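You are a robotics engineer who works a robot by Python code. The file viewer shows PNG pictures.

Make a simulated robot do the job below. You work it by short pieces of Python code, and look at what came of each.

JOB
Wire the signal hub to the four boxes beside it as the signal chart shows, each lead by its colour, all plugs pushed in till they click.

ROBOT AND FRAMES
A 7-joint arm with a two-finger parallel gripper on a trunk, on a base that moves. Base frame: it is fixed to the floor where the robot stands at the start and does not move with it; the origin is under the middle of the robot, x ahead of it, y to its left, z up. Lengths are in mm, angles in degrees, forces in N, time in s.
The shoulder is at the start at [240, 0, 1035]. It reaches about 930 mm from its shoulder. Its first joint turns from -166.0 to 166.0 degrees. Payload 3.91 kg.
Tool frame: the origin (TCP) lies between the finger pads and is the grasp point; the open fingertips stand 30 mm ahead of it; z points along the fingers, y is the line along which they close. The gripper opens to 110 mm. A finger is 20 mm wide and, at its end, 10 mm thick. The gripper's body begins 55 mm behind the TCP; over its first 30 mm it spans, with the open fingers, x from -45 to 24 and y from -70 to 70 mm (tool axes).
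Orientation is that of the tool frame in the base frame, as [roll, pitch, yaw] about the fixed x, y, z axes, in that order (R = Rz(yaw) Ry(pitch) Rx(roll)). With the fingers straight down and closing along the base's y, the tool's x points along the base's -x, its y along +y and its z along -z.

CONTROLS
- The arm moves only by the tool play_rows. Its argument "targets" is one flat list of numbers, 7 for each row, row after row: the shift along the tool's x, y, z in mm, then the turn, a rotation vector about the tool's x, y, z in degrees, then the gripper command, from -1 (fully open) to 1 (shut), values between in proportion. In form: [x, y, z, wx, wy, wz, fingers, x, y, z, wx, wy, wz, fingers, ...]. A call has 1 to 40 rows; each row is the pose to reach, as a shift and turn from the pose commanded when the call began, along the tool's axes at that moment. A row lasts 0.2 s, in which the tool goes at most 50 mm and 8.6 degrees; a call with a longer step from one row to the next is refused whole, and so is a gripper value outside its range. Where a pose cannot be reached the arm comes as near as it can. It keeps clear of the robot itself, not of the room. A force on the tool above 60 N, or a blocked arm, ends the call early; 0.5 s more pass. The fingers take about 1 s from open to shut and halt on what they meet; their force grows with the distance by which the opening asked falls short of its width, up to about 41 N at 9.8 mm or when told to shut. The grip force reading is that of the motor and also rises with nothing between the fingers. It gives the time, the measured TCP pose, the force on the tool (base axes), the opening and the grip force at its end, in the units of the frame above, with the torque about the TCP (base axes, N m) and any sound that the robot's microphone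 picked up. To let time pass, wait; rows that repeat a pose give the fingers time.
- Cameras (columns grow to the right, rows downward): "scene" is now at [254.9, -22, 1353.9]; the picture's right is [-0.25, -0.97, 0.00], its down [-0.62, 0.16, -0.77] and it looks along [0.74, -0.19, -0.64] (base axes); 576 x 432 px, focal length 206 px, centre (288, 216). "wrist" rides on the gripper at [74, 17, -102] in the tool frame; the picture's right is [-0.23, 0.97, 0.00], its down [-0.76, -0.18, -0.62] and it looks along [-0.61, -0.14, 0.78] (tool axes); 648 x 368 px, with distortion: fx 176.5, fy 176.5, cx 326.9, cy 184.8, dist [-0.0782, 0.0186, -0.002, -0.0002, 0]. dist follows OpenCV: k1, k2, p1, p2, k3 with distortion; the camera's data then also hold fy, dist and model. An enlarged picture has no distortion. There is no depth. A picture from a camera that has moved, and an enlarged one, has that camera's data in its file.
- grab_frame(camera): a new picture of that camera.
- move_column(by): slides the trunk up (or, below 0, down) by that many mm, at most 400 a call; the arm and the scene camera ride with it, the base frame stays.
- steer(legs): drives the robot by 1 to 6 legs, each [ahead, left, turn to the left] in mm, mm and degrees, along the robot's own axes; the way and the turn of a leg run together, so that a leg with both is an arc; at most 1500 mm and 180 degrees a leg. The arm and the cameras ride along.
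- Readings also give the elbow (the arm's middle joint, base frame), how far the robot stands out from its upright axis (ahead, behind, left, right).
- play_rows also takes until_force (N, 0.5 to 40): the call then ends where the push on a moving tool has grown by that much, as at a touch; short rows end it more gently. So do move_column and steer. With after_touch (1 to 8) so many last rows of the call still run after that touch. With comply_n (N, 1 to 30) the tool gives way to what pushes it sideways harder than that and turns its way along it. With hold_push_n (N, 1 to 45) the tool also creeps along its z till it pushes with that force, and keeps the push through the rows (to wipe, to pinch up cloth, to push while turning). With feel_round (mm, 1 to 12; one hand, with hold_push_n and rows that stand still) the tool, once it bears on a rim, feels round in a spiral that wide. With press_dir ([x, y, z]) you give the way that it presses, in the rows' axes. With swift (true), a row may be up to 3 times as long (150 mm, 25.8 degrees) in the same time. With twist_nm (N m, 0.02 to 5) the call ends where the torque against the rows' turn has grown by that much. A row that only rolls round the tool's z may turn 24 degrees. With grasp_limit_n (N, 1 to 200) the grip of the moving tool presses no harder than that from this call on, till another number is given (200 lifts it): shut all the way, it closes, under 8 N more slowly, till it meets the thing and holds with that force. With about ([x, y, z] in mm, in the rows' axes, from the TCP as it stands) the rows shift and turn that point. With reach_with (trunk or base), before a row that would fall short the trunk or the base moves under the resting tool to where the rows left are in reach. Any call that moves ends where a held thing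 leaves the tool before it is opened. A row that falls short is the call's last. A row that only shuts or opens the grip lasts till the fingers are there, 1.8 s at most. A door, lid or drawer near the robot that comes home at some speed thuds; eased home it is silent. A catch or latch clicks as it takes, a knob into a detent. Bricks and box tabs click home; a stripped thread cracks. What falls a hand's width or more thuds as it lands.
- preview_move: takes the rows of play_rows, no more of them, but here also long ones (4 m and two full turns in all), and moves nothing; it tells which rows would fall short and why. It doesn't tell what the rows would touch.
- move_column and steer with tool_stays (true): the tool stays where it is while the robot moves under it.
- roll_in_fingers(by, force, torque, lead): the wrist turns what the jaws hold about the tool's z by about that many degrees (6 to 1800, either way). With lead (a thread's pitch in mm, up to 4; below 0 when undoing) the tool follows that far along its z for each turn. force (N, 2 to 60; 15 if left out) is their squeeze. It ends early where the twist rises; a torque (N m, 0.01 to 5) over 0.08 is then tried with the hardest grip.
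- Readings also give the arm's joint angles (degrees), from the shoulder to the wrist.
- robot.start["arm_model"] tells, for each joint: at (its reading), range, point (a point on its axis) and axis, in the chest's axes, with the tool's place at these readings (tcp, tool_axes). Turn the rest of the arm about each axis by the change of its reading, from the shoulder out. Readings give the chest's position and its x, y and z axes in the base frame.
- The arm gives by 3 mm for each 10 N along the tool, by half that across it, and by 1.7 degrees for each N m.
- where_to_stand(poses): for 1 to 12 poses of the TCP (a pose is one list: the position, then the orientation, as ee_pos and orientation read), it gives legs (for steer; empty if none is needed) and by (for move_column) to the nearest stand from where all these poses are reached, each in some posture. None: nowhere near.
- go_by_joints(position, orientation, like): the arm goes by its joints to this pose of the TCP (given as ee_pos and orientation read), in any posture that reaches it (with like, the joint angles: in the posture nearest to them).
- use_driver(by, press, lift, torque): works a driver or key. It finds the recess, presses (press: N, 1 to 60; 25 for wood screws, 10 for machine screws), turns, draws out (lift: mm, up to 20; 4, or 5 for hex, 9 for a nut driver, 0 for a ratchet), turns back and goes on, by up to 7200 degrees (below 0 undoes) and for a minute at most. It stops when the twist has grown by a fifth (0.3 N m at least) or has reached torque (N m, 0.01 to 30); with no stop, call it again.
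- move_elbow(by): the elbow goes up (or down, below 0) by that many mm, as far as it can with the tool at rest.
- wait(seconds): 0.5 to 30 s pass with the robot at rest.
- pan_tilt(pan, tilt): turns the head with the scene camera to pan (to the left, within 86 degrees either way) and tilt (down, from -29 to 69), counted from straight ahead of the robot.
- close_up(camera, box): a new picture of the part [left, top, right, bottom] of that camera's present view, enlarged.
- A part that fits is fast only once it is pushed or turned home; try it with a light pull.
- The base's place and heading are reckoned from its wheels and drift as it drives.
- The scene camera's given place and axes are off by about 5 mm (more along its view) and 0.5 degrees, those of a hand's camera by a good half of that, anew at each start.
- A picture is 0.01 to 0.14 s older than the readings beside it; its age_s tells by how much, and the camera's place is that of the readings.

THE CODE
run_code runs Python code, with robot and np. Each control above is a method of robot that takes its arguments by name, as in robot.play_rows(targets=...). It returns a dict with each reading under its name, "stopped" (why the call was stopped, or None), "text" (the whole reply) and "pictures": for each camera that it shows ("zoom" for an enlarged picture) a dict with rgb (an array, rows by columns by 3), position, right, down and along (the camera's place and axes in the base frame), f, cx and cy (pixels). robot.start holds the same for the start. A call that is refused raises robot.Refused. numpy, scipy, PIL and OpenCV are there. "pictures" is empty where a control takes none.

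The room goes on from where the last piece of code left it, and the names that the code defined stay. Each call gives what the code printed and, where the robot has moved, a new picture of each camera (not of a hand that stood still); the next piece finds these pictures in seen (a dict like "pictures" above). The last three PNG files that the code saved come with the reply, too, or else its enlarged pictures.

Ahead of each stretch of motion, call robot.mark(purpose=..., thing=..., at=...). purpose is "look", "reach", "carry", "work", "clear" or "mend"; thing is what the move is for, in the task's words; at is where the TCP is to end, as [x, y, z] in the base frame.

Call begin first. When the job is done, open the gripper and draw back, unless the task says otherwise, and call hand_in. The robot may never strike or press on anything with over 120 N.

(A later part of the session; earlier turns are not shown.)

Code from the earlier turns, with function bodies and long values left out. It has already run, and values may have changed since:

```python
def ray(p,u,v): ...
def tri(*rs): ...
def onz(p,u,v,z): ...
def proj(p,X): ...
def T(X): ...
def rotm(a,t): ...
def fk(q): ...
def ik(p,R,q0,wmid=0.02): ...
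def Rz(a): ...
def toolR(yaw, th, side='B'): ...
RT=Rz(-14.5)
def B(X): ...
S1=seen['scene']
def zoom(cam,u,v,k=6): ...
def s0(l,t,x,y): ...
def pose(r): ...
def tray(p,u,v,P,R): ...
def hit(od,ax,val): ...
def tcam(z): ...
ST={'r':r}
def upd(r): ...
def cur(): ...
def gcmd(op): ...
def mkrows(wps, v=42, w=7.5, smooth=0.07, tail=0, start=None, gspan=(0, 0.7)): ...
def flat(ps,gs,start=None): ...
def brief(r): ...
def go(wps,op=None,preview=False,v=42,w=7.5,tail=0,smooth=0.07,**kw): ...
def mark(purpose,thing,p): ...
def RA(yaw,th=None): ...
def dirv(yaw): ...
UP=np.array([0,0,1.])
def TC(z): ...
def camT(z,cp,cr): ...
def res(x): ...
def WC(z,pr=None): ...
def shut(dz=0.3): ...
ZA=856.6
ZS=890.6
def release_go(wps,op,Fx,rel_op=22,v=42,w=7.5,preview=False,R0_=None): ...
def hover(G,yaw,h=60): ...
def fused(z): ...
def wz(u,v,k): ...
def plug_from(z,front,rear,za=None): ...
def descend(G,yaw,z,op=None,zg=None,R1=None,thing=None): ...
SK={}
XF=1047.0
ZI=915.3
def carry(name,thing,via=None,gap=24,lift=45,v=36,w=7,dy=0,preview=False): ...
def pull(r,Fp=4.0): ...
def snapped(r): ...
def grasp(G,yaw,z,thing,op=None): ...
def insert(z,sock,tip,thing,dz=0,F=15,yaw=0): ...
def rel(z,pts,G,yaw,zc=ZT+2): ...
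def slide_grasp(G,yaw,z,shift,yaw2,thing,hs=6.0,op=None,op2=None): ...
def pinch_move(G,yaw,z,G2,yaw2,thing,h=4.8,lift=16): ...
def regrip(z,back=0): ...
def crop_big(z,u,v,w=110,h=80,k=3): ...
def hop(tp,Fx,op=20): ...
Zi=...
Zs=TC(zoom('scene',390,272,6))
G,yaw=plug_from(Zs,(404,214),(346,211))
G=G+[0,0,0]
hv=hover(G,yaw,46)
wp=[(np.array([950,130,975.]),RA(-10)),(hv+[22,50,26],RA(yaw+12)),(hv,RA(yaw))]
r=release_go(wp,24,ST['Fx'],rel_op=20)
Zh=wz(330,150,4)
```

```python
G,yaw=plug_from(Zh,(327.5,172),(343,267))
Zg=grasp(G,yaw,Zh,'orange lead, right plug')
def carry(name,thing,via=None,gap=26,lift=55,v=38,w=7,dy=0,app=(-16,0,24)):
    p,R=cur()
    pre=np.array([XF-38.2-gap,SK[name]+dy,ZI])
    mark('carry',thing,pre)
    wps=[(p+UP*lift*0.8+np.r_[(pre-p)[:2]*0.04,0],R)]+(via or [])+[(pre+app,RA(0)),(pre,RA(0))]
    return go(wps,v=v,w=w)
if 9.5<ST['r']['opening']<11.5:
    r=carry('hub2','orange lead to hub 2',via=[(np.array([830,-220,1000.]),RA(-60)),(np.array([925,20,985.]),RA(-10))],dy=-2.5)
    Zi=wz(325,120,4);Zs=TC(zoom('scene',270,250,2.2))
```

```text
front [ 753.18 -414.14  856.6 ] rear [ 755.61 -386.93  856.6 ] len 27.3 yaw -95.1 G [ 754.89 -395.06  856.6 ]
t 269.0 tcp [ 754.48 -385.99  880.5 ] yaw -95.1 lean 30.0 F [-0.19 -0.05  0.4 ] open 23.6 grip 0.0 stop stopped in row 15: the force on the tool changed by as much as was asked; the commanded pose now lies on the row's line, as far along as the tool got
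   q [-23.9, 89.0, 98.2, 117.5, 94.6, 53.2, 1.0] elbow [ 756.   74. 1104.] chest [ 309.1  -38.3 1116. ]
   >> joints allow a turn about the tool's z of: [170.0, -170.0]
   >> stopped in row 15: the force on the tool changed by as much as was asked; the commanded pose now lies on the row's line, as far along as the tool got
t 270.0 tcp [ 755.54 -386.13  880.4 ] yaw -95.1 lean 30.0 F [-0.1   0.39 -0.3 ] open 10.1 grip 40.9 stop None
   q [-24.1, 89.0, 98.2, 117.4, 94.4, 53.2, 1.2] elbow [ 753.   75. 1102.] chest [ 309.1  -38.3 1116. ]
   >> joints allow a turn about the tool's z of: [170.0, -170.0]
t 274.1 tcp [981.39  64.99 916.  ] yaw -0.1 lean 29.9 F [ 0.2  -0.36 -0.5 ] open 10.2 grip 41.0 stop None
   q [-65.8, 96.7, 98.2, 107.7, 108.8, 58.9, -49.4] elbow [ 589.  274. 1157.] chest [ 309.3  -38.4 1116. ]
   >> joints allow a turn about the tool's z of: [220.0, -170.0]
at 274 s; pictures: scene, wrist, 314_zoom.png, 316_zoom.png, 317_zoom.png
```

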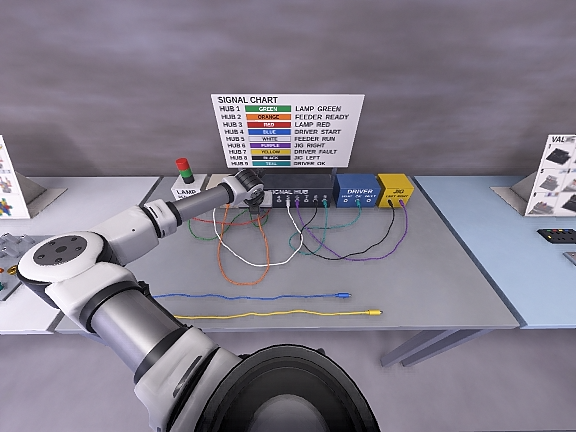

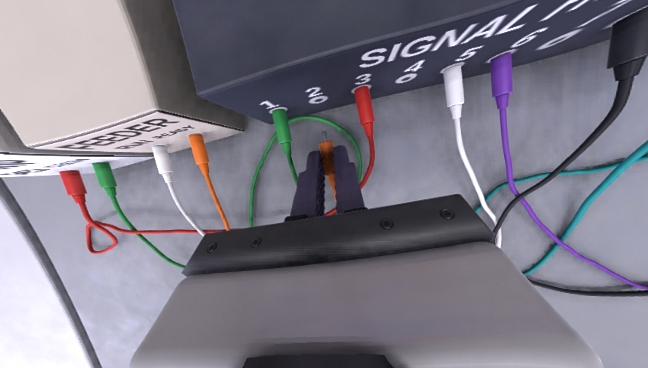

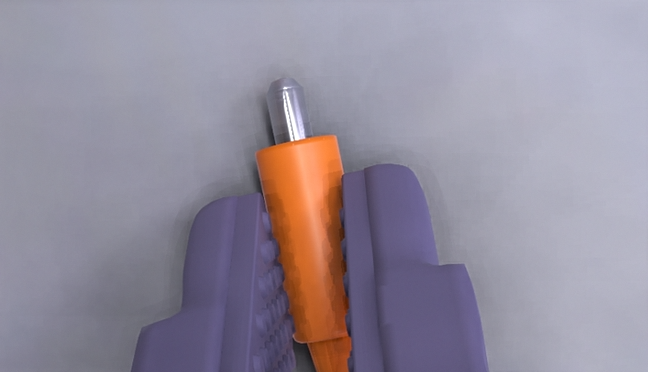

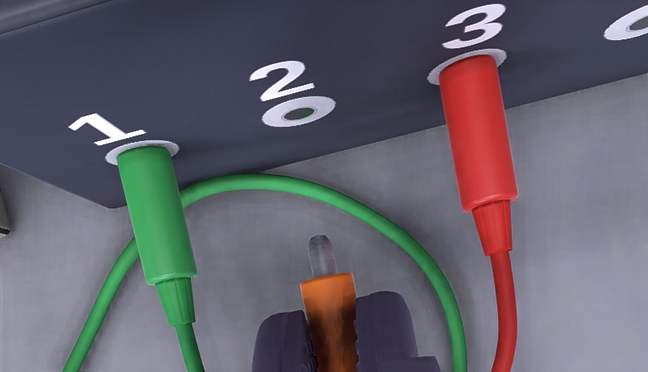

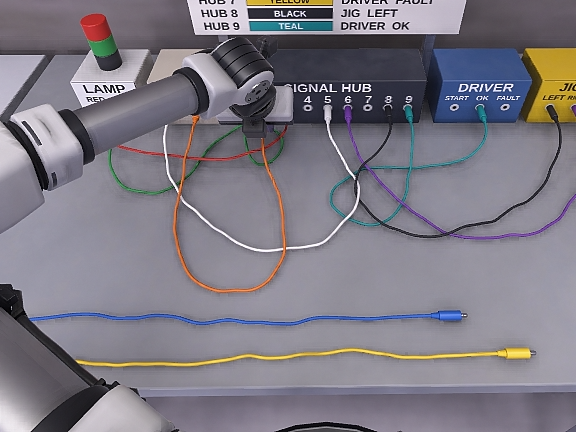

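```python
r=insert(Zi,(300,113),(319,234),'orange plug into hub 2',dz=-0.3)
if snapped(r): r=pull(r,5.5)
Zc=wz(325,140,5);Zs=TC(zoom('scene',355,305,6))
print([T(onz(S1,*q,ZA)) for q in [(91,297),(106,316)]])
```

```text
socket [1045.28   63.9   890.6 ] tip [1019.74   64.74  891.63] tip-tcp [ 38.73  -0.41 -25.  ] gap 25.5 dy -0.8 dz -1.6
t 278.0 tcp [1018.17   63.76  915.4 ] yaw 0.2 lean 29.5 F [-4.78  0.11  0.9 ] open 10.2 grip 40.8 stop stopped in row 16: the force on the tool changed by as much as was asked; the commanded pose now lies on the row's line, as far along as the tool got
   q [-60.9, 95.8, 98.2, 99.8, 106.8, 58.9, -46.0] elbow [ 613.  260. 1144.] chest [ 309.1  -38.7 1114.8]
   >> joints allow a turn about the tool's z of: [220.0, -170.0]
   >> heard: snap
   >> stopped in row 16: the force on the tool changed by as much as was asked; the commanded pose now lies on the row's line, as far along as the tool got
travel beyond gap 11.3
t 278.8 tcp [1017.83   63.88  915.  ] yaw 0.1 lean 30.2 F [ 7.98 -0.11  1.1 ] open 10.2 grip 40.9 stop None
   q [-61.4, 95.7, 98.3, 100.5, 107.7, 58.3, -46.5] elbow [ 615.  256. 1146.] chest [ 310.1  -38.1 1115.8]
   >> mean force: [7.62, -1.85, 1.2]
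   >> joints allow a turn about the tool's z of: [220.0, -170.0]
moved in pull [-0.34  0.12 -0.4 ]
pull 7.840488027181897
[array([673.22, 509.55, 856.6 ]), array([622.47, 436.4 , 856.6 ])]
at 279 s; pictures: scene, wrist, 321_zoom.png, 322_zoom.png
```

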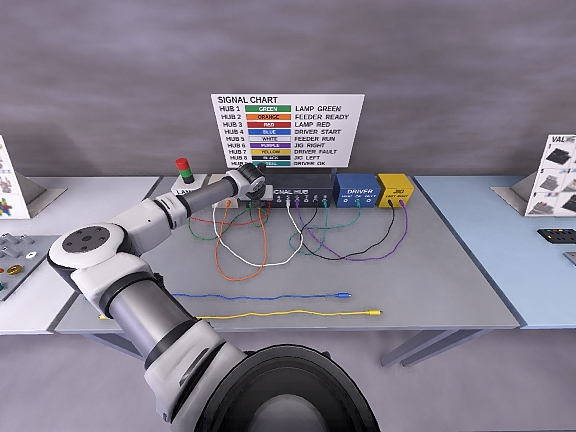

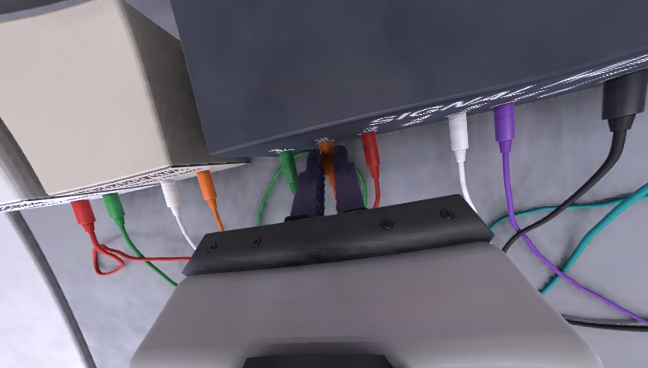

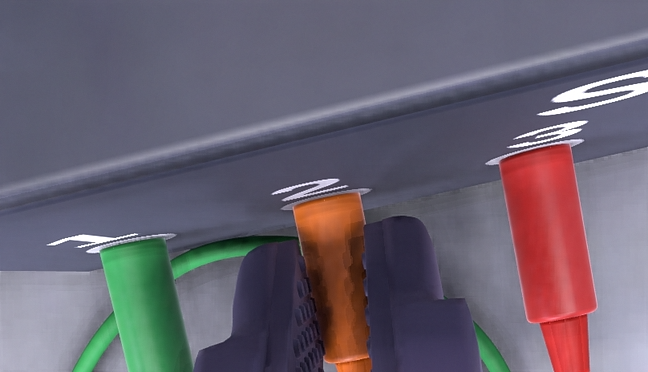

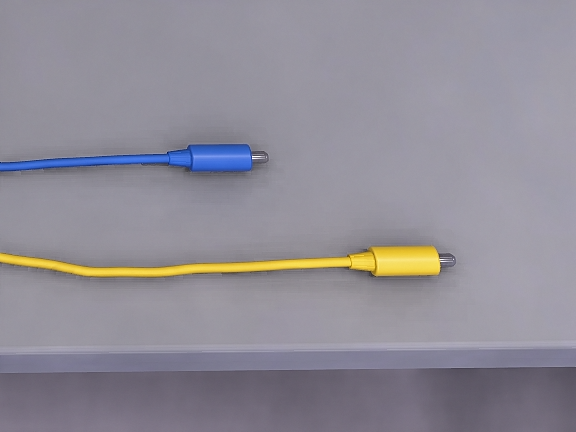

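```python
G,yaw=plug_from(Zs,(251,157),(190,158))
hv=hover(G,yaw,46)
wp=[(np.array([940,20,975.]),RA(-12)),(hv+[32,24,26],RA(yaw+12)),(hv,RA(yaw))]
release_go(wp,24,ST['Fx'],rel_op=20,preview=True)
```

```text
front [ 678.13 -211.69  856.6 ] rear [ 677.77 -182.82  856.6 ] len 28.9 yaw -89.3 G [ 677.88 -191.76  856.6 ]
17 would fall short: row 17 (row 17: joint 4 at its end (1 is at the shoulder); short by 11.0 mm and 2.0 degrees; the last pose is in reach with the trunk moved by -50.0 mm; with reach_with the robot looks for a place from which the rows are in reach)
at 279 s; pictures: scene, wrist
```

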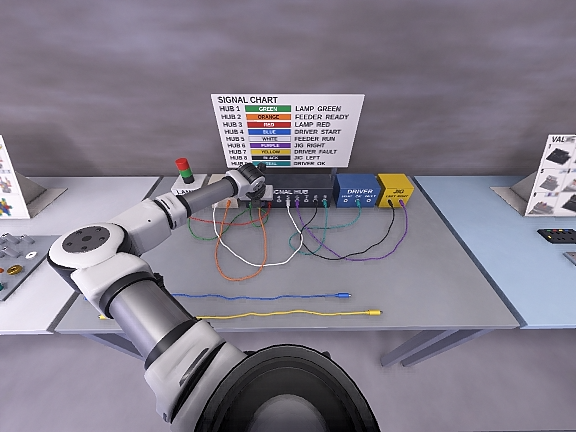

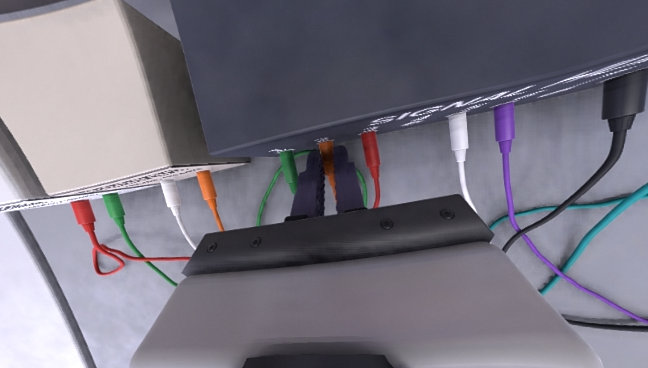

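```python
hv2=hv+[85,0,4]
mark('reach','blue lead, right plug',hv)
wp=[(np.array([945,20,975.]),RA(-12)),(hv2+[22,24,24],RA(yaw+12)),(hv2,RA(yaw))]
r=release_go(wp,24,ST['Fx'],rel_op=20)
r=upd(robot.steer(legs=[[-85,0,0]]));brief(r);print(r['robot x, y, heading'])
```

```text
t 283.1 tcp [ 762.51 -182.6   929.7 ] yaw -89.3 lean 29.9 F [ 0.13 -0.9  -0.3 ] open 24.3 grip 0.1 stop None
   q [-59.7, 90.7, 91.8, 132.6, 81.2, 59.7, 19.0] elbow [ 620.  255. 1122.] chest [ 309.7  -38.  1115.8]
   >> joints allow a turn about the tool's z of: [150.0, -210.0]
t 284.6 tcp [ 679.09 -182.38  928.8 ] yaw -89.3 lean 29.9 F [ 0.44 -0.51 -0.4 ] open 24.3 grip 0.1 stop None
   q [-59.7, 90.8, 91.7, 132.6, 81.2, 59.6, 18.9] elbow [ 538.  255. 1120.] chest [ 226.4  -38.2 1115.2]
[76.0, -59.0, -14.5]
at 285 s; pictures: scene, wrist
```

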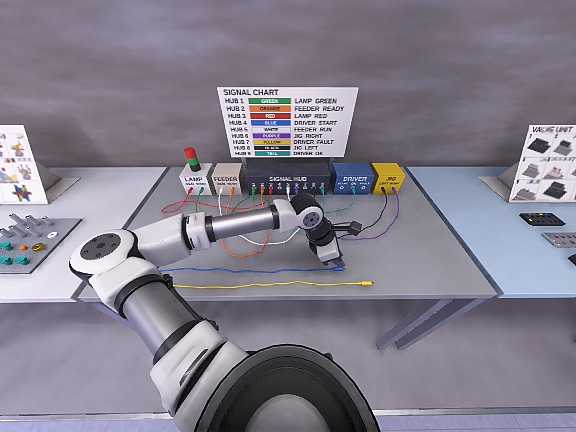

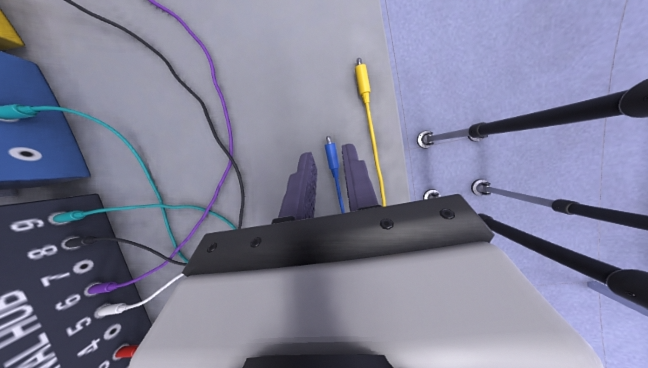

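```python
Zs=TC(zoom('scene',345,190,6));Zh=wz(330,150,4)
```

```text
at 285 s; pictures: 329_zoom.png, 330_zoom.png
```

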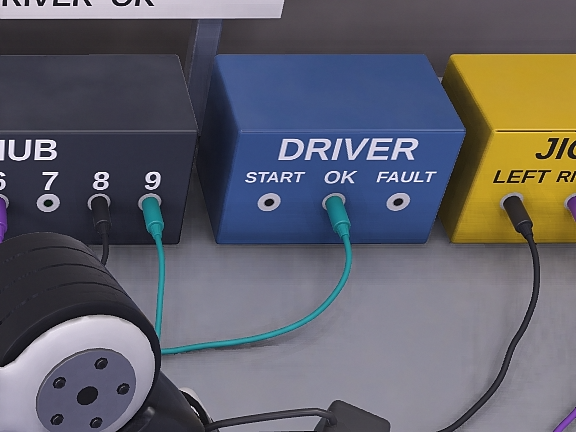

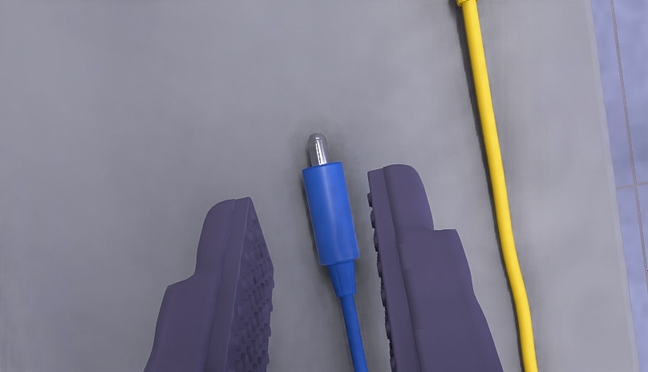

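```python
print(onz(Zs,269,202,ZS),onz(Zs,398,201.5,ZS),onz(Zs,48,203,ZS),SK['start'],SK['fault'],SK['hub7'])
G,yaw=plug_from(Zh,(322,167),(339,261))
Zg=grasp(G,yaw,Zh,'blue lead, right plug')
if 9.5<ST['r']['opening']<11.5:
    r=carry('start','blue lead to DRIVER START',via=[(np.array([790,-270,965.]),RA(-55)),(np.array([910,-278,965.]),RA(-12))],dy=-1.5,gap=28)
    Zi=wz(325,120,4);Zs=TC(zoom('scene',270,235,2.4))
```

```text
[1049.52 -272.5   890.6 ] [1049.62 -364.64  890.6 ] [1049.18 -114.86  890.6 ] -271.03853891723975 -363.2456075646578 -113.56195334777169
front [ 679.68 -213.25  856.6 ] rear [ 679.65 -186.02  856.6 ] len 27.2 yaw -89.9 G [ 679.66 -194.14  856.6 ]
t 288.5 tcp [ 679.1  -185.58  881.6 ] yaw -89.8 lean 29.8 F [0.16 0.97 0.2 ] open 24.3 grip 0.0 stop stopped in row 17: the force on the tool changed by as much as was asked; the commanded pose now lies on the row's line, as far along as the tool got
   q [-58.9, 87.7, 98.9, 131.4, 87.7, 56.4, 20.0] elbow [ 545.  249. 1095.] chest [ 226.9  -38.7 1117.1]
   >> joints allow a turn about the tool's z of: [150.0, -190.0]
   >> stopped in row 17: the force on the tool changed by as much as was asked; the commanded pose now lies on the row's line, as far along as the tool got
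t 289.4 tcp [ 680.21 -185.5   880.4 ] yaw -89.8 lean 29.8 F [-0.07 -0.12 -0.1 ] open 10.0 grip 40.6 stop None
   q [-58.8, 87.7, 98.9, 131.3, 87.6, 56.4, 20.1] elbow [ 545.  249. 1093.] chest [ 227.   -38.7 1117.1]
   >> joints allow a turn about the tool's z of: [150.0, -190.0]
t 293.2 tcp [ 980.01 -274.36  917.  ] yaw 0.2 lean 30.4 F [-0.8 -0.1  0.2] open 10.0 grip 41.4 stop None
   q [-16.0, 96.1, 100.7, 79.3, 110.7, 68.2, -70.4] elbow [ 679.   24. 1146.] chest [ 227.1  -38.9 1117.1]
   >> joints allow a turn about the tool's z of: [240.0, -130.0]
at 293 s; pictures: scene, wrist, 333_zoom.png, 335_zoom.png, 336_zoom.png
```

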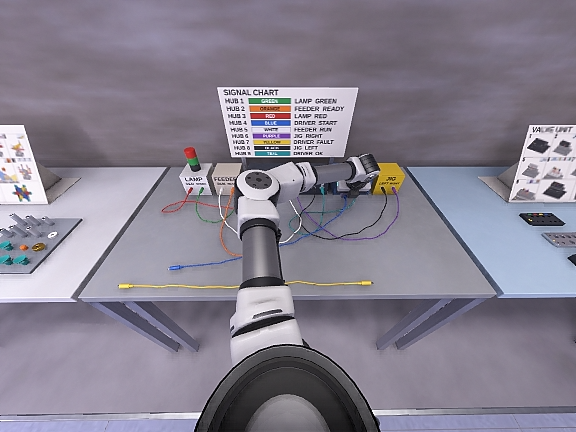

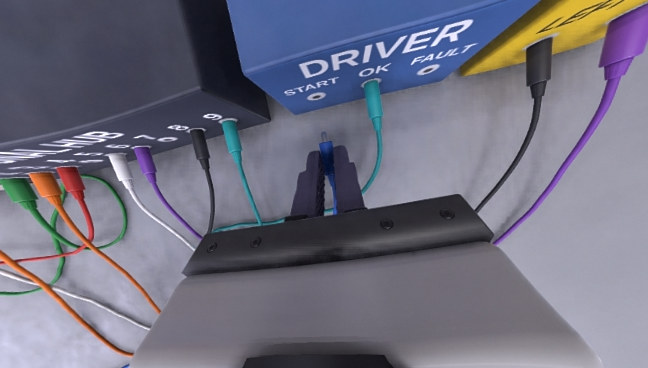

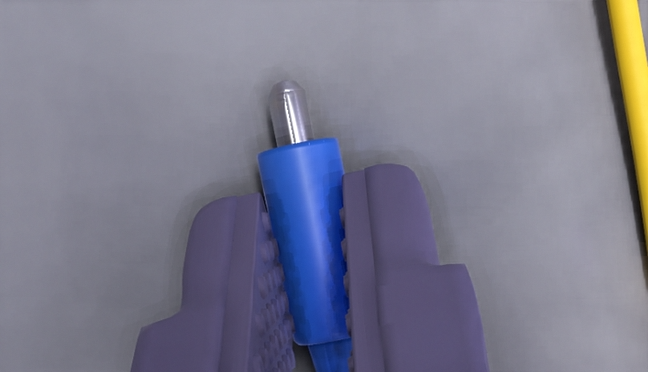

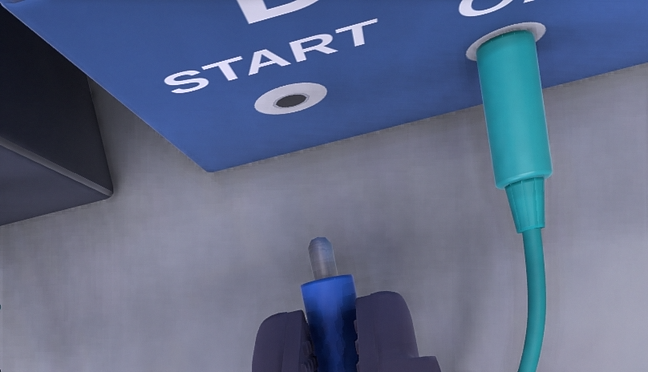

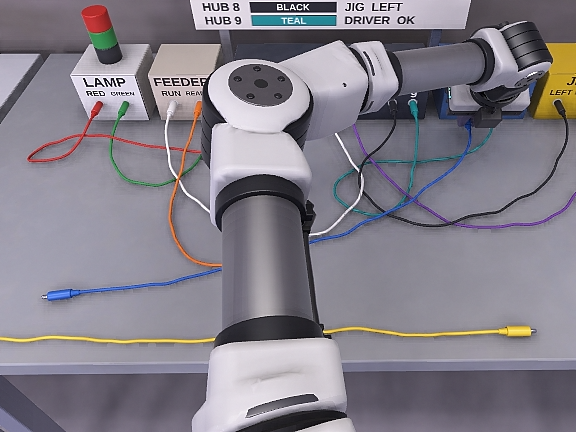

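```python
r=insert(Zi,(290.5,100),(319,236),'blue plug into DRIVER START',dz=-0.5)
if snapped(r): r=pull(r,5.5)
Zc=wz(335,140,5);Zs=TC(zoom('scene',200,262,6))
```

```text
socket [1047.23 -273.1   890.6 ] tip [1017.96 -273.82  892.  ] tip-tcp [ 38.59  -0.23 -25.  ] gap 29.4 dy 0.8 dz -2.2
t 296.9 tcp [1019.19 -272.91  917.  ] yaw -0.2 lean 29.3 F [-8.99 -0.78 -0.5 ] open 10.0 grip 41.1 stop None
   q [-12.0, 94.3, 99.9, 67.4, 107.6, 66.5, -61.4] elbow [ 687.   -0. 1138.] chest [ 226.5  -38.7 1117.2]
   >> joints allow a turn about the tool's z of: [230.0, -130.0]
   >> heard: snap
travel beyond gap 9.7
t 297.8 tcp [1018.95 -272.76  916.5 ] yaw -0.3 lean 30.2 F [ 2.35 -3.11 -0.9 ] open 10.0 grip 40.9 stop None
   q [-12.5, 94.4, 100.1, 68.6, 108.6, 65.9, -62.4] elbow [ 682.    3. 1138.] chest [ 227.3  -39.  1117.1]
   >> mean force: [1.71, -4.02, -1.09]
   >> joints allow a turn about the tool's z of: [230.0, -130.0]
moved in pull [-0.24  0.14 -0.5 ]
pull 2.6620600813454183
at 298 s; pictures: scene, wrist, 340_zoom.png, 341_zoom.png
```

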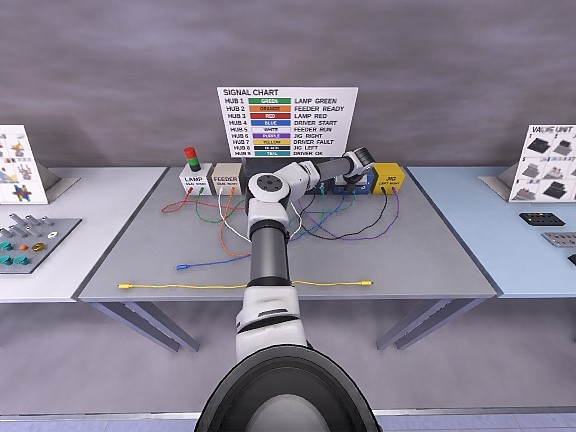

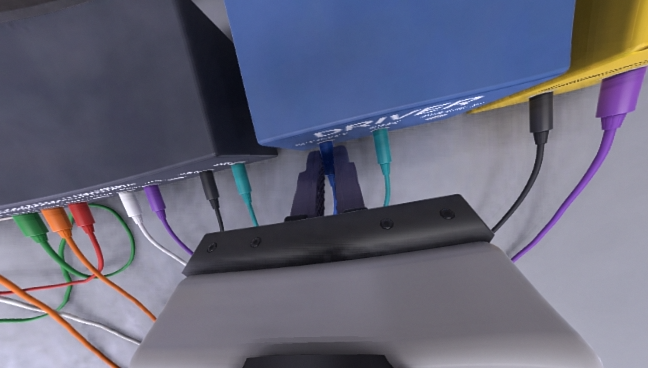

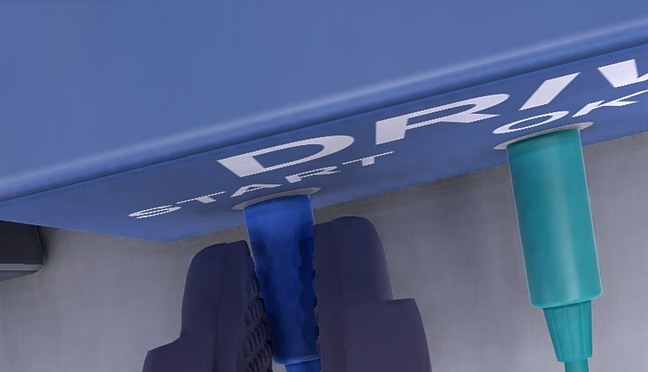

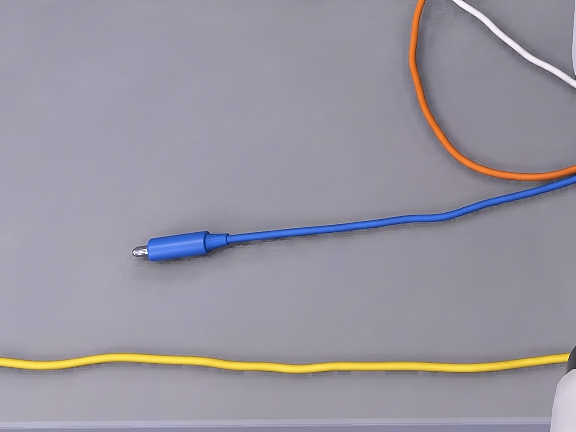

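```python
G,yaw=plug_from(Zs,(149,250),(207,243))
G=G+[-1,-3,0]
hv=hover(G,yaw,46)
mark('reach','blue lead, left plug',hv)
wp=[(np.array([945,-210,975.]),RA(10)),(np.array([800,140,972.]),RA(62)),(hv,RA(yaw))]
release_go(wp,24,ST['Fx'],rel_op=20,preview=True)
r=release_go(wp,24,ST['Fx'],rel_op=20)
Zh=wz(330,150,4)
```

```text
front [685.48 308.07 856.6 ] rear [689.48 279.19 856.6 ] len 29.2 yaw 97.9 G [688.23 288.18 856.6 ]
21 every row is in reach
t 302.7 tcp [691.34 279.09 925.8 ] yaw 97.7 lean 29.9 F [-0.32  0.02  0.4 ] open 24.3 grip 0.0 stop None
   q [-86.6, 105.6, 101.8, 117.1, 104.9, 91.1, -129.0] elbow [ 383.  309. 1207.] chest [ 227.   -38.8 1117.1]
   >> joints allow a turn about the tool's z of: [110.0, -50.0]
at 303 s; pictures: scene, wrist, 345_zoom.png
```

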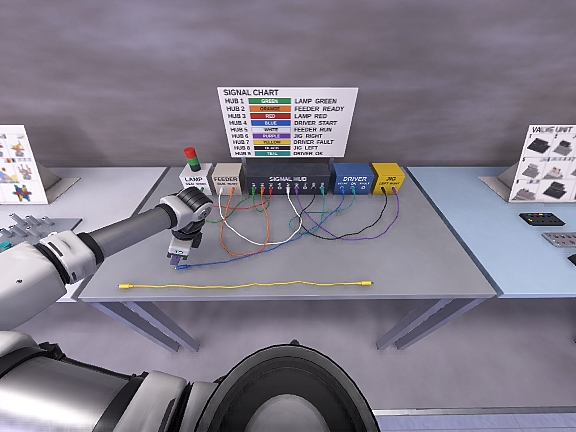

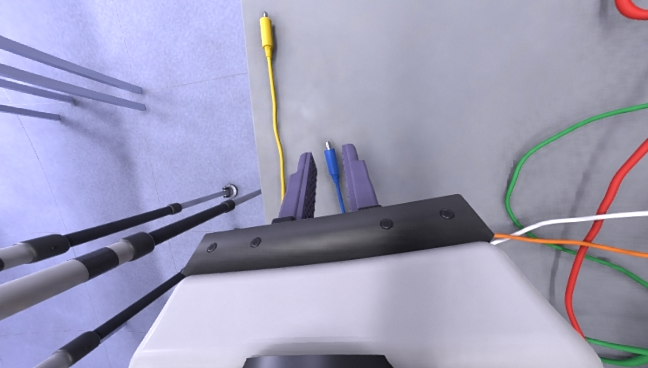

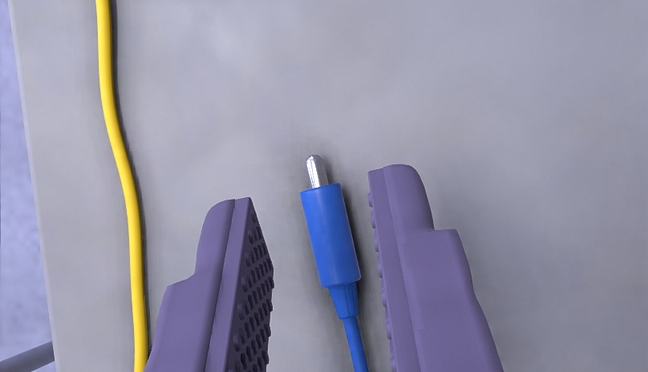

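```python
G,yaw=plug_from(Zh,(320.5,189),(341,284))
Zg=grasp(G,yaw,Zh,'blue lead, left plug')
if 9.5<ST['r']['opening']<11.5:
    r=carry('hub4','blue lead to hub 4',via=[(np.array([810,150,985.]),RA(55)),(np.array([920,20,975.]),RA(10))],dy=-2.5,gap=27)
    Zi=wz(325,120,4);Zs=TC(zoom('scene',290,235,2.6))
```

```text
front [685.36 302.79 856.6 ] rear [689.7  275.61 856.6 ] len 27.5 yaw 99.1 G [688.4  283.77 856.6 ]
t 306.1 tcp [688.01 274.82 881.  ] yaw 99.2 lean 30.1 F [-0.21 -0.78 -0.2 ] open 24.3 grip 0.1 stop stopped in row 15: the force on the tool changed by as much as was asked; the commanded pose now lies on the row's line, as far along as the tool got
   q [-84.7, 102.1, 106.8, 116.7, 109.2, 89.8, -133.3] elbow [ 392.  312. 1180.] chest [ 227.   -38.8 1117.1]
   >> joints allow a turn about the tool's z of: [180.0, -50.0]
   >> stopped in row 15: the force on the tool changed by as much as was asked; the commanded pose now lies on the row's line, as far along as the tool got
t 307.0 tcp [688.72 273.66 880.3 ] yaw 99.2 lean 30.1 F [-0.8  -0.52 -0.6 ] open 10.5 grip 41.4 stop None
   q [-84.6, 102.0, 106.8, 116.6, 109.2, 89.9, -133.2] elbow [ 395.  308. 1182.] chest [ 227.   -38.8 1117.1]
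   >> joints allow a turn about the tool's z of: [180.0, -50.0]
t 311.3 tcp [981.18  -8.09 916.1 ] yaw -0.0 lean 29.8 F [-0.1   0.39  0.3 ] open 10.5 grip 41.1 stop None
   q [-48.3, 95.7, 98.7, 91.1, 107.0, 60.3, -49.7] elbow [ 593.  206. 1148.] chest [ 226.9  -38.7 1117.1]
   >> joints allow a turn about the tool's z of: [220.0, -160.0]
at 311 s; pictures: scene, wrist, 349_zoom.png, 351_zoom.png, 352_zoom.png
```

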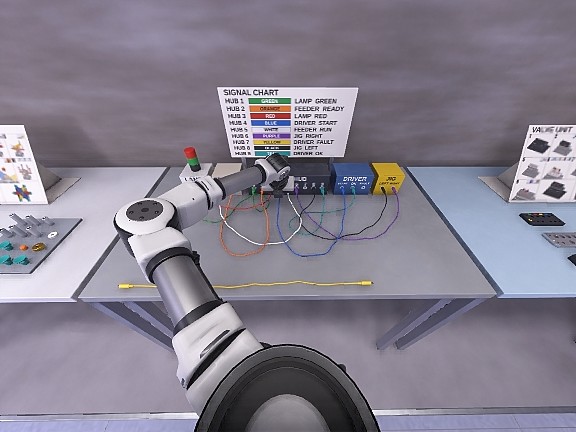

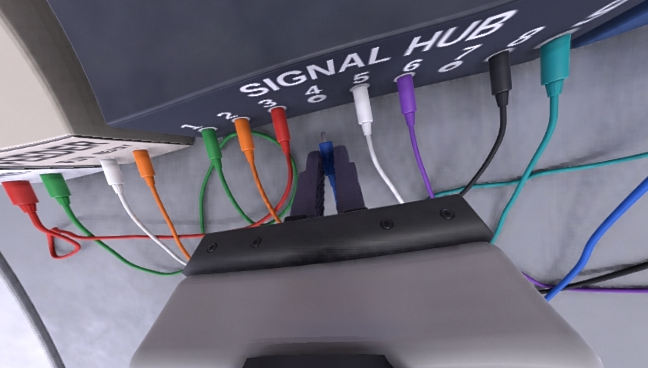

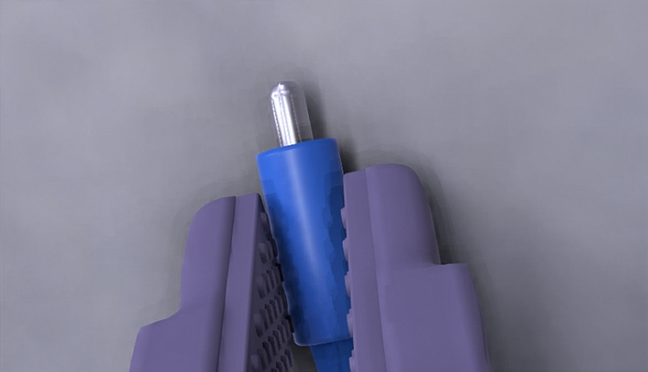

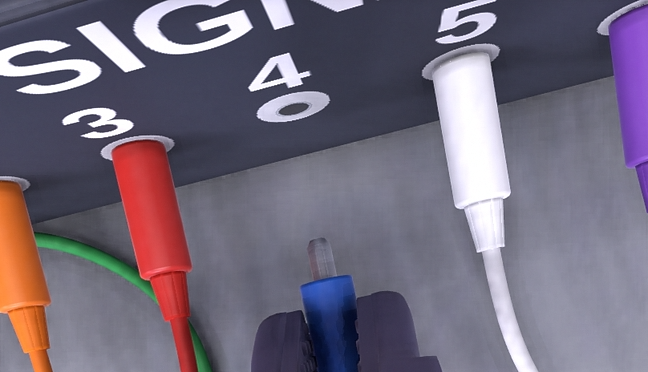

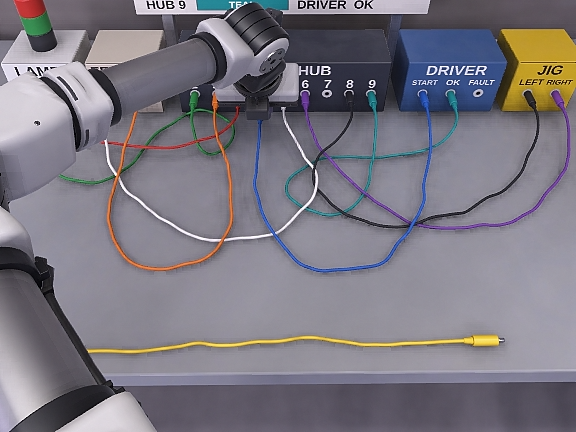

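```python
r=insert(Zi,(293.5,108),(318,237),'blue plug into hub 4',dz=-0.3)
if snapped(r): r=pull(r,5.5)
Zc=wz(328,140,5);Zs=TC(zoom('scene',350,280,6))
G,yaw=plug_from(Zs,(414,235),(360,235))
hv=hover(G,yaw,42)
wp=[(np.array([940,-40,975.]),RA(-10)),(hv+[40,10,28],RA(yaw+14)),(hv,RA(yaw))]
release_go(wp,24,ST['Fx'],rel_op=20,preview=True)
```

```text
socket [1046.11   -7.84  890.6 ] tip [1018.65   -7.93  891.85] tip-tcp [ 38.1    0.06 -25.  ] gap 27.4 dy 0.2 dz -1.9
t 314.7 tcp [1018.78   -8.49  914.2 ] yaw 0.2 lean 29.4 F [-12.22  -0.68   0.4 ] open 10.5 grip 41.5 stop None
   q [-43.3, 94.0, 98.2, 80.8, 104.4, 59.7, -43.9] elbow [ 614.  183. 1135.] chest [ 225.7  -37.6 1115.2]
   >> joints allow a turn about the tool's z of: [210.0, -160.0]
   >> heard: snap
travel beyond gap 10.2
t 315.6 tcp [1018.89   -8.15  913.8 ] yaw 0.1 lean 30.4 F [ 4.35 -1.66 -0.2 ] open 10.5 grip 41.1 stop None
   q [-44.0, 94.1, 98.3, 82.1, 105.5, 58.8, -44.7] elbow [ 612.  183. 1139.] chest [ 226.7  -38.  1115.9]
   >> mean force: [4.32, -3.16, -1.21]
   >> joints allow a turn about the tool's z of: [210.0, -160.0]
moved in pull [ 0.12  0.34 -0.4 ]
pull 4.97359861924546
front [ 630.36 -285.43  856.6 ] rear [ 630.51 -258.83  856.6 ] len 26.6 yaw -90.3 G [ 630.46 -266.63  856.6 ]
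18 every row is in reach
at 316 s; pictures: scene, wrist, 356_zoom.png, 357_zoom.png
```

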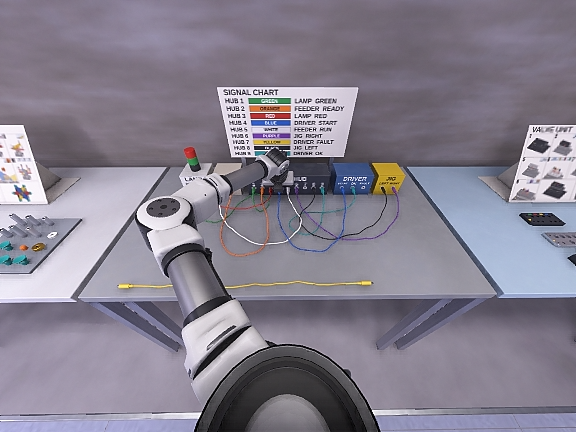

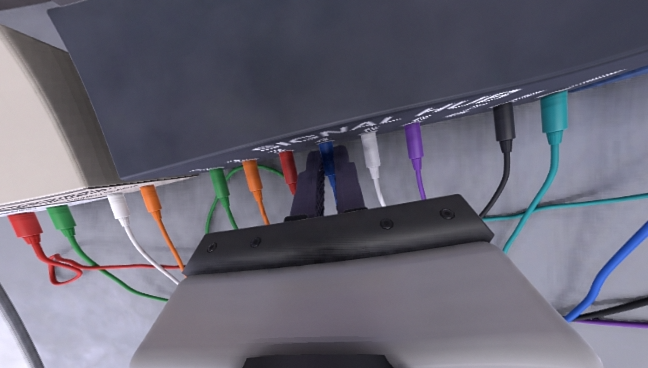

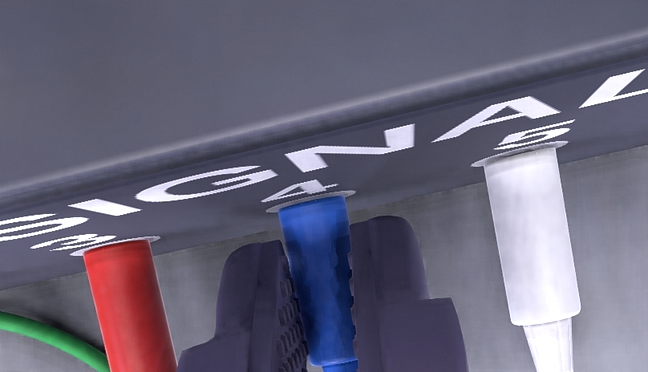

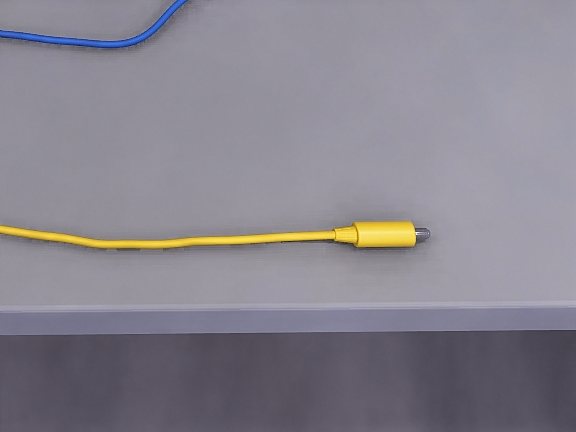

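```python
mark('reach','yellow lead, right plug',hv)
r=release_go(wp,24,ST['Fx'],rel_op=20)
Zh=wz(330,150,4)
```

```text
t 320.7 tcp [ 629.47 -257.29  925.1 ] yaw -90.7 lean 30.4 F [-0.1  -0.03 -0.6 ] open 23.6 grip 0.0 stop None
   q [-48.3, 92.8, 93.7, 137.9, 90.6, 55.0, 0.9] elbow [ 593.  205. 1132.] chest [ 226.3  -37.9 1116. ]
   >> joints allow a turn about the tool's z of: [170.0, -170.0]
at 321 s; pictures: scene, wrist, 361_zoom.png
```

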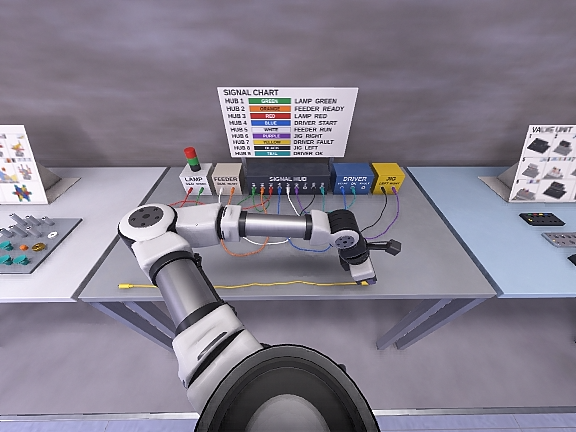

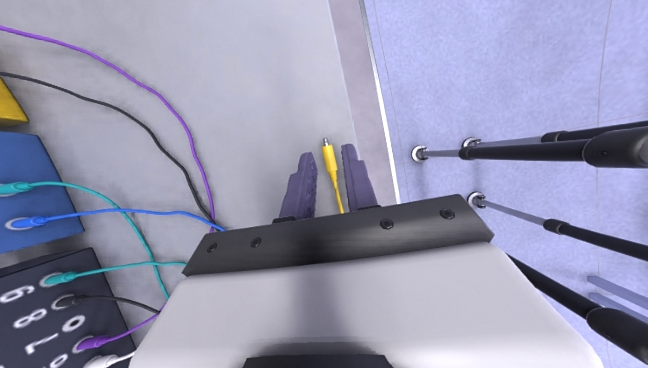

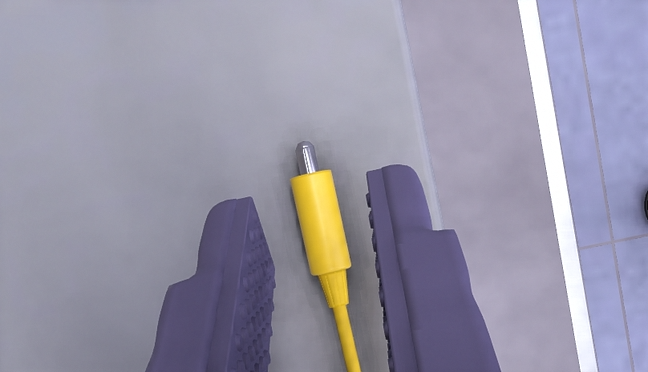

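```python
G,yaw=plug_from(Zh,(311,175),(331,271))
Zg=grasp(G,yaw,Zh,'yellow lead, right plug')
if 9.5<ST['r']['opening']<11.5:
    r=carry('fault','yellow lead to DRIVER FAULT',via=[(np.array([760,-360,960.]),RA(-55)),(np.array([900,-372,965.]),RA(-12))],dy=-2,gap=27)
    Zi=wz(325,120,4);Zs=TC(zoom('scene',270,235,2.6))
```

```text
front [ 632.7  -286.87  856.6 ] rear [ 632.56 -259.26  856.6 ] len 27.6 yaw -89.7 G [ 632.6  -267.57  856.6 ]
t 324.1 tcp [ 633.12 -256.24  880.4 ] yaw -89.7 lean 29.9 F [ 0.48  0.13 -0.1 ] open 23.6 grip 0.1 stop stopped in row 14: the force on the tool changed by as much as was asked; the commanded pose now lies on the row's line, as far along as the tool got
   q [-47.5, 90.1, 100.7, 136.7, 98.1, 52.7, -0.5] elbow [ 595.  205. 1110.] chest [ 226.3  -37.8 1116. ]
   >> joints allow a turn about the tool's z of: [170.0, -180.0]
   >> stopped in row 14: the force on the tool changed by as much as was asked; the commanded pose now lies on the row's line, as far along as the tool got
t 325.0 tcp [ 633.12 -256.24  880.5 ] yaw -89.7 lean 29.9 F [-0.61  0.36  1.2 ] open 10.0 grip 40.8 stop None
   q [-47.5, 90.1, 100.7, 136.7, 98.1, 52.7, -0.5] elbow [ 595.  205. 1110.] chest [ 226.3  -37.8 1116. ]
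   >> joints allow a turn about the tool's z of: [170.0, -180.0]
t 328.9 tcp [ 980.43 -365.05  913.  ] yaw -0.1 lean 30.0 F [ 0.2  -0.77  0.  ] open 10.0 grip 40.3 stop None
   q [-2.1, 93.8, 100.0, 66.0, 110.7, 70.3, -70.1] elbow [ 689.  -59. 1132.] chest [ 226.2  -37.9 1116. ]
   >> joints allow a turn about the tool's z of: [240.0, -120.0]
at 329 s; pictures: scene, wrist, 365_zoom.png, 367_zoom.png, 368_zoom.png
```

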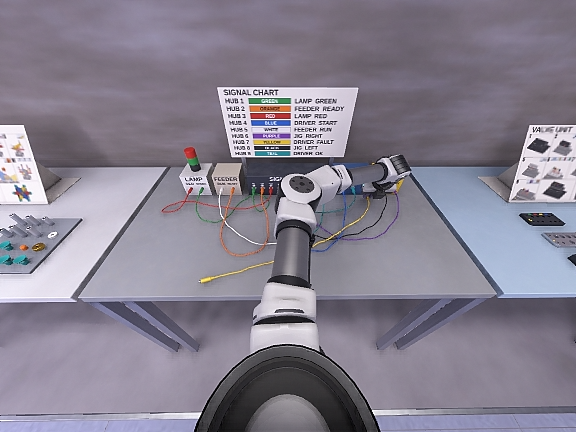

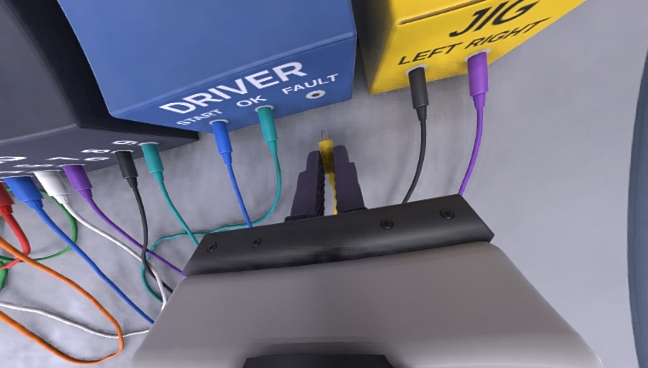

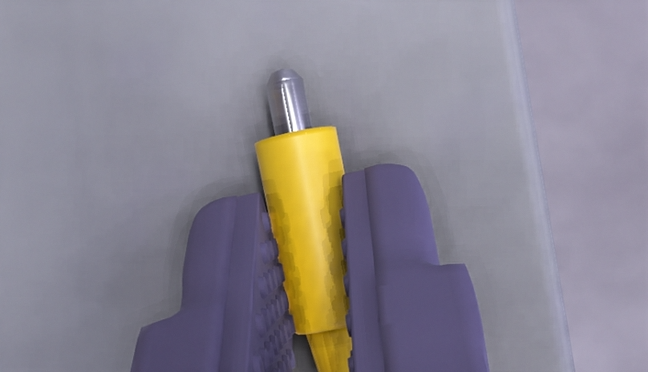

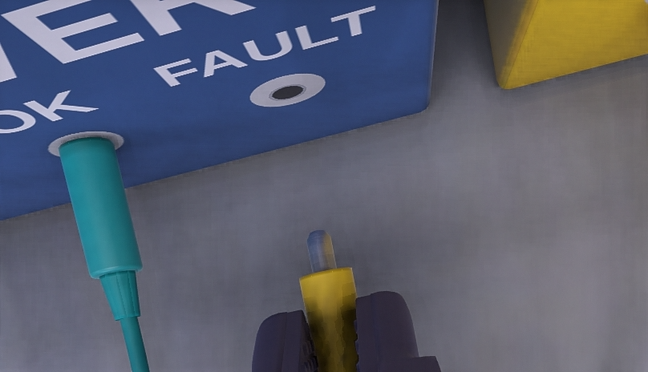

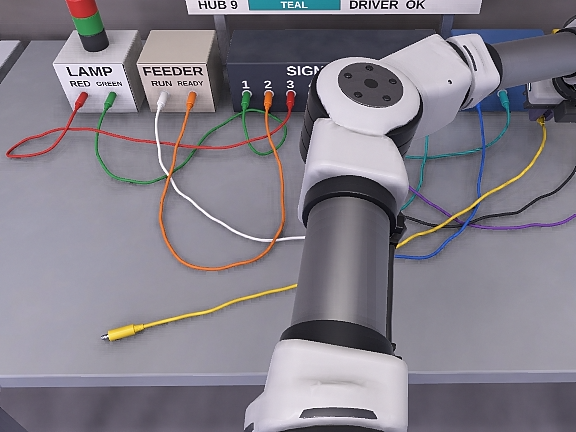

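```python
r=insert(Zi,(287.5,92),(318.5,229),'yellow plug into DRIVER FAULT',dz=-0.3)
if snapped(r): r=pull(r,6)
Zc=wz(315,140,5);Zs=TC(zoom('scene',230,268,6))
```

```text
socket [1048.13 -365.83  890.6 ] tip [1020.06 -366.48  888.34] tip-tcp [ 39.83  -0.65 -25.  ] gap 28.1 dy 0.5 dz 1.7
t 332.3 tcp [1019.6  -364.73  914.6 ] yaw 0.2 lean 29.1 F [-12.59  -0.05   0.  ] open 10.0 grip 40.8 stop None
   q [3.0, 92.3, 98.8, 51.8, 107.9, 68.7, -60.7] elbow [ 685.  -94. 1122.] chest [ 225.9  -38.5 1116. ]
   >> joints allow a turn about the tool's z of: [230.0, -110.0]
   >> heard: snap
travel beyond gap 11.1
t 333.2 tcp [1018.71 -365.68  916.4 ] yaw 0.1 lean 30.2 F [ 5.29 -3.28 -1.3 ] open 10.0 grip 40.5 stop None
   q [2.0, 92.5, 99.1, 54.1, 109.0, 68.0, -62.3] elbow [ 687.  -86. 1123.] chest [ 226.4  -38.6 1115.3]
   >> mean force: [4.35, -5.75, -0.23]
   >> joints allow a turn about the tool's z of: [230.0, -110.0]
moved in pull [-0.89 -0.95  1.8 ]
pull 5.651127258957806
at 333 s; pictures: scene, wrist, 372_zoom.png, 373_zoom.png
```

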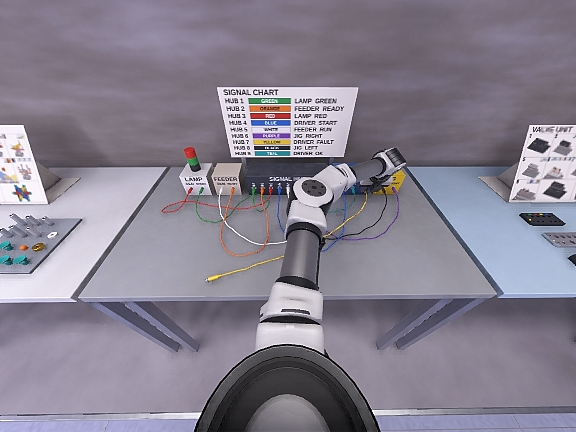

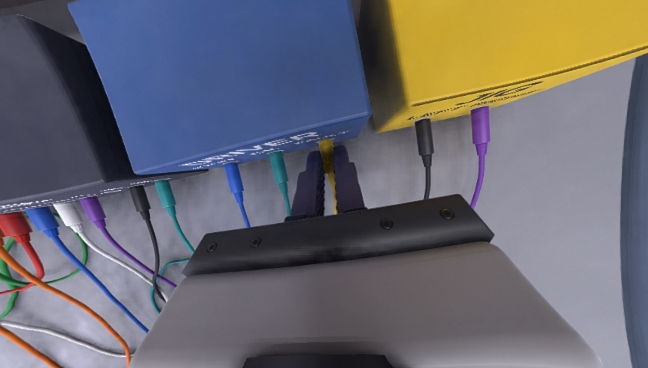

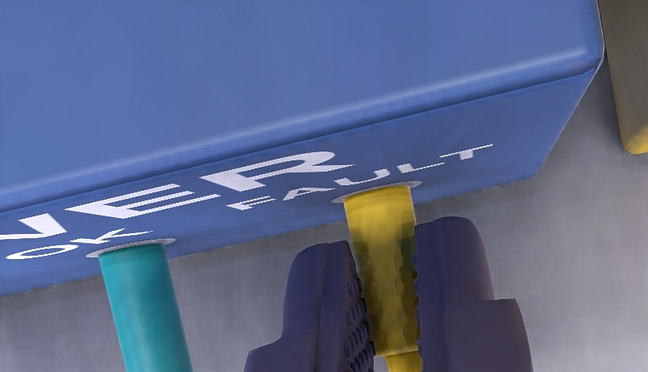

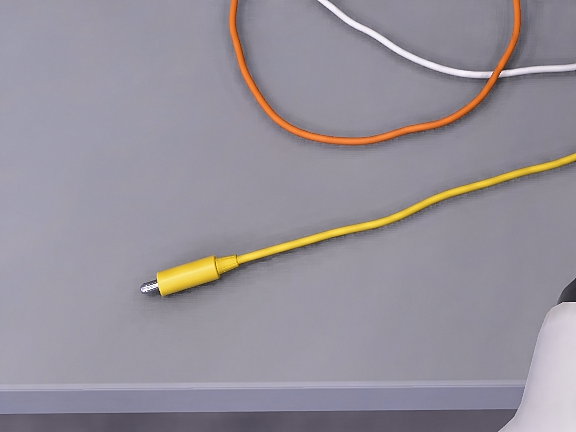

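```python
G,yaw=plug_from(Zs,(159,284),(216,268))
G=G+[0,-3,0]
yh=yaw-5
hv=hover(G,yh,44)
wp=[(np.array([945,-300,975.]),RA(10)),(np.array([780,60,972.]),RA(62)),(hv,RA(yh))]
release_go(wp,24,ST['Fx'],rel_op=20,preview=True)
ch=RT.T@np.array(ST['r']['chest position']);print(ik(hv-ch-UP*44,RA(yaw),np.array([-85,102,106,116,109,90,-133.])))
```

```text
front [645.29 198.11 856.6 ] rear [653.89 171.68 856.6 ] len 27.8 yaw 108.0 G [651.29 179.66 856.6 ]
22 every row is in reach
(array([ -77.9 ,  101.88,  105.74,  128.  ,  101.69,   98.1 , -157.7 ]), np.float64(0.00190603598636013))
at 333 s; pictures: scene, wrist
```

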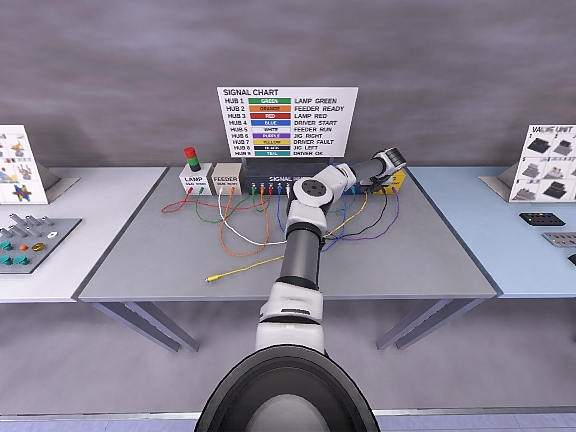

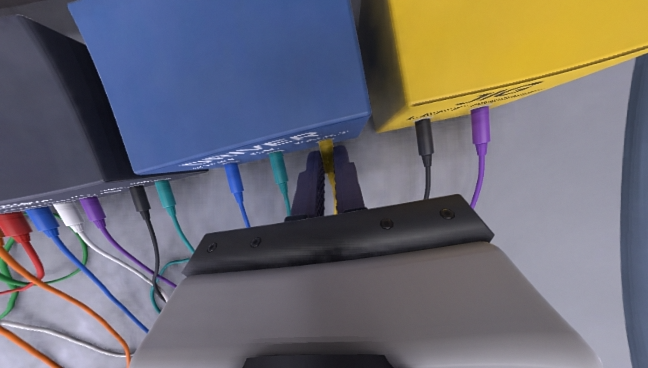

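```python
mark('reach','yellow lead, left plug',hv)
r=release_go(wp,24,ST['Fx'],rel_op=20)
Zh=wz(330,150,4);Zs=TC(zoom('scene',305,200,6))
```

```text
t 338.5 tcp [653.46 167.96 928.1 ] yaw 103.0 lean 30.1 F [ 1.07 -0.14 -0.4 ] open 24.3 grip 0.1 stop None
   q [-80.8, 105.1, 99.0, 130.4, 98.3, 100.0, -151.7] elbow [ 416.  301. 1204.] chest [ 225.9  -38.3 1115.4]
   >> joints allow a turn about the tool's z of: [320.0, -20.0]
at 338 s; pictures: scene, wrist, 378_zoom.png, 379_zoom.png
```

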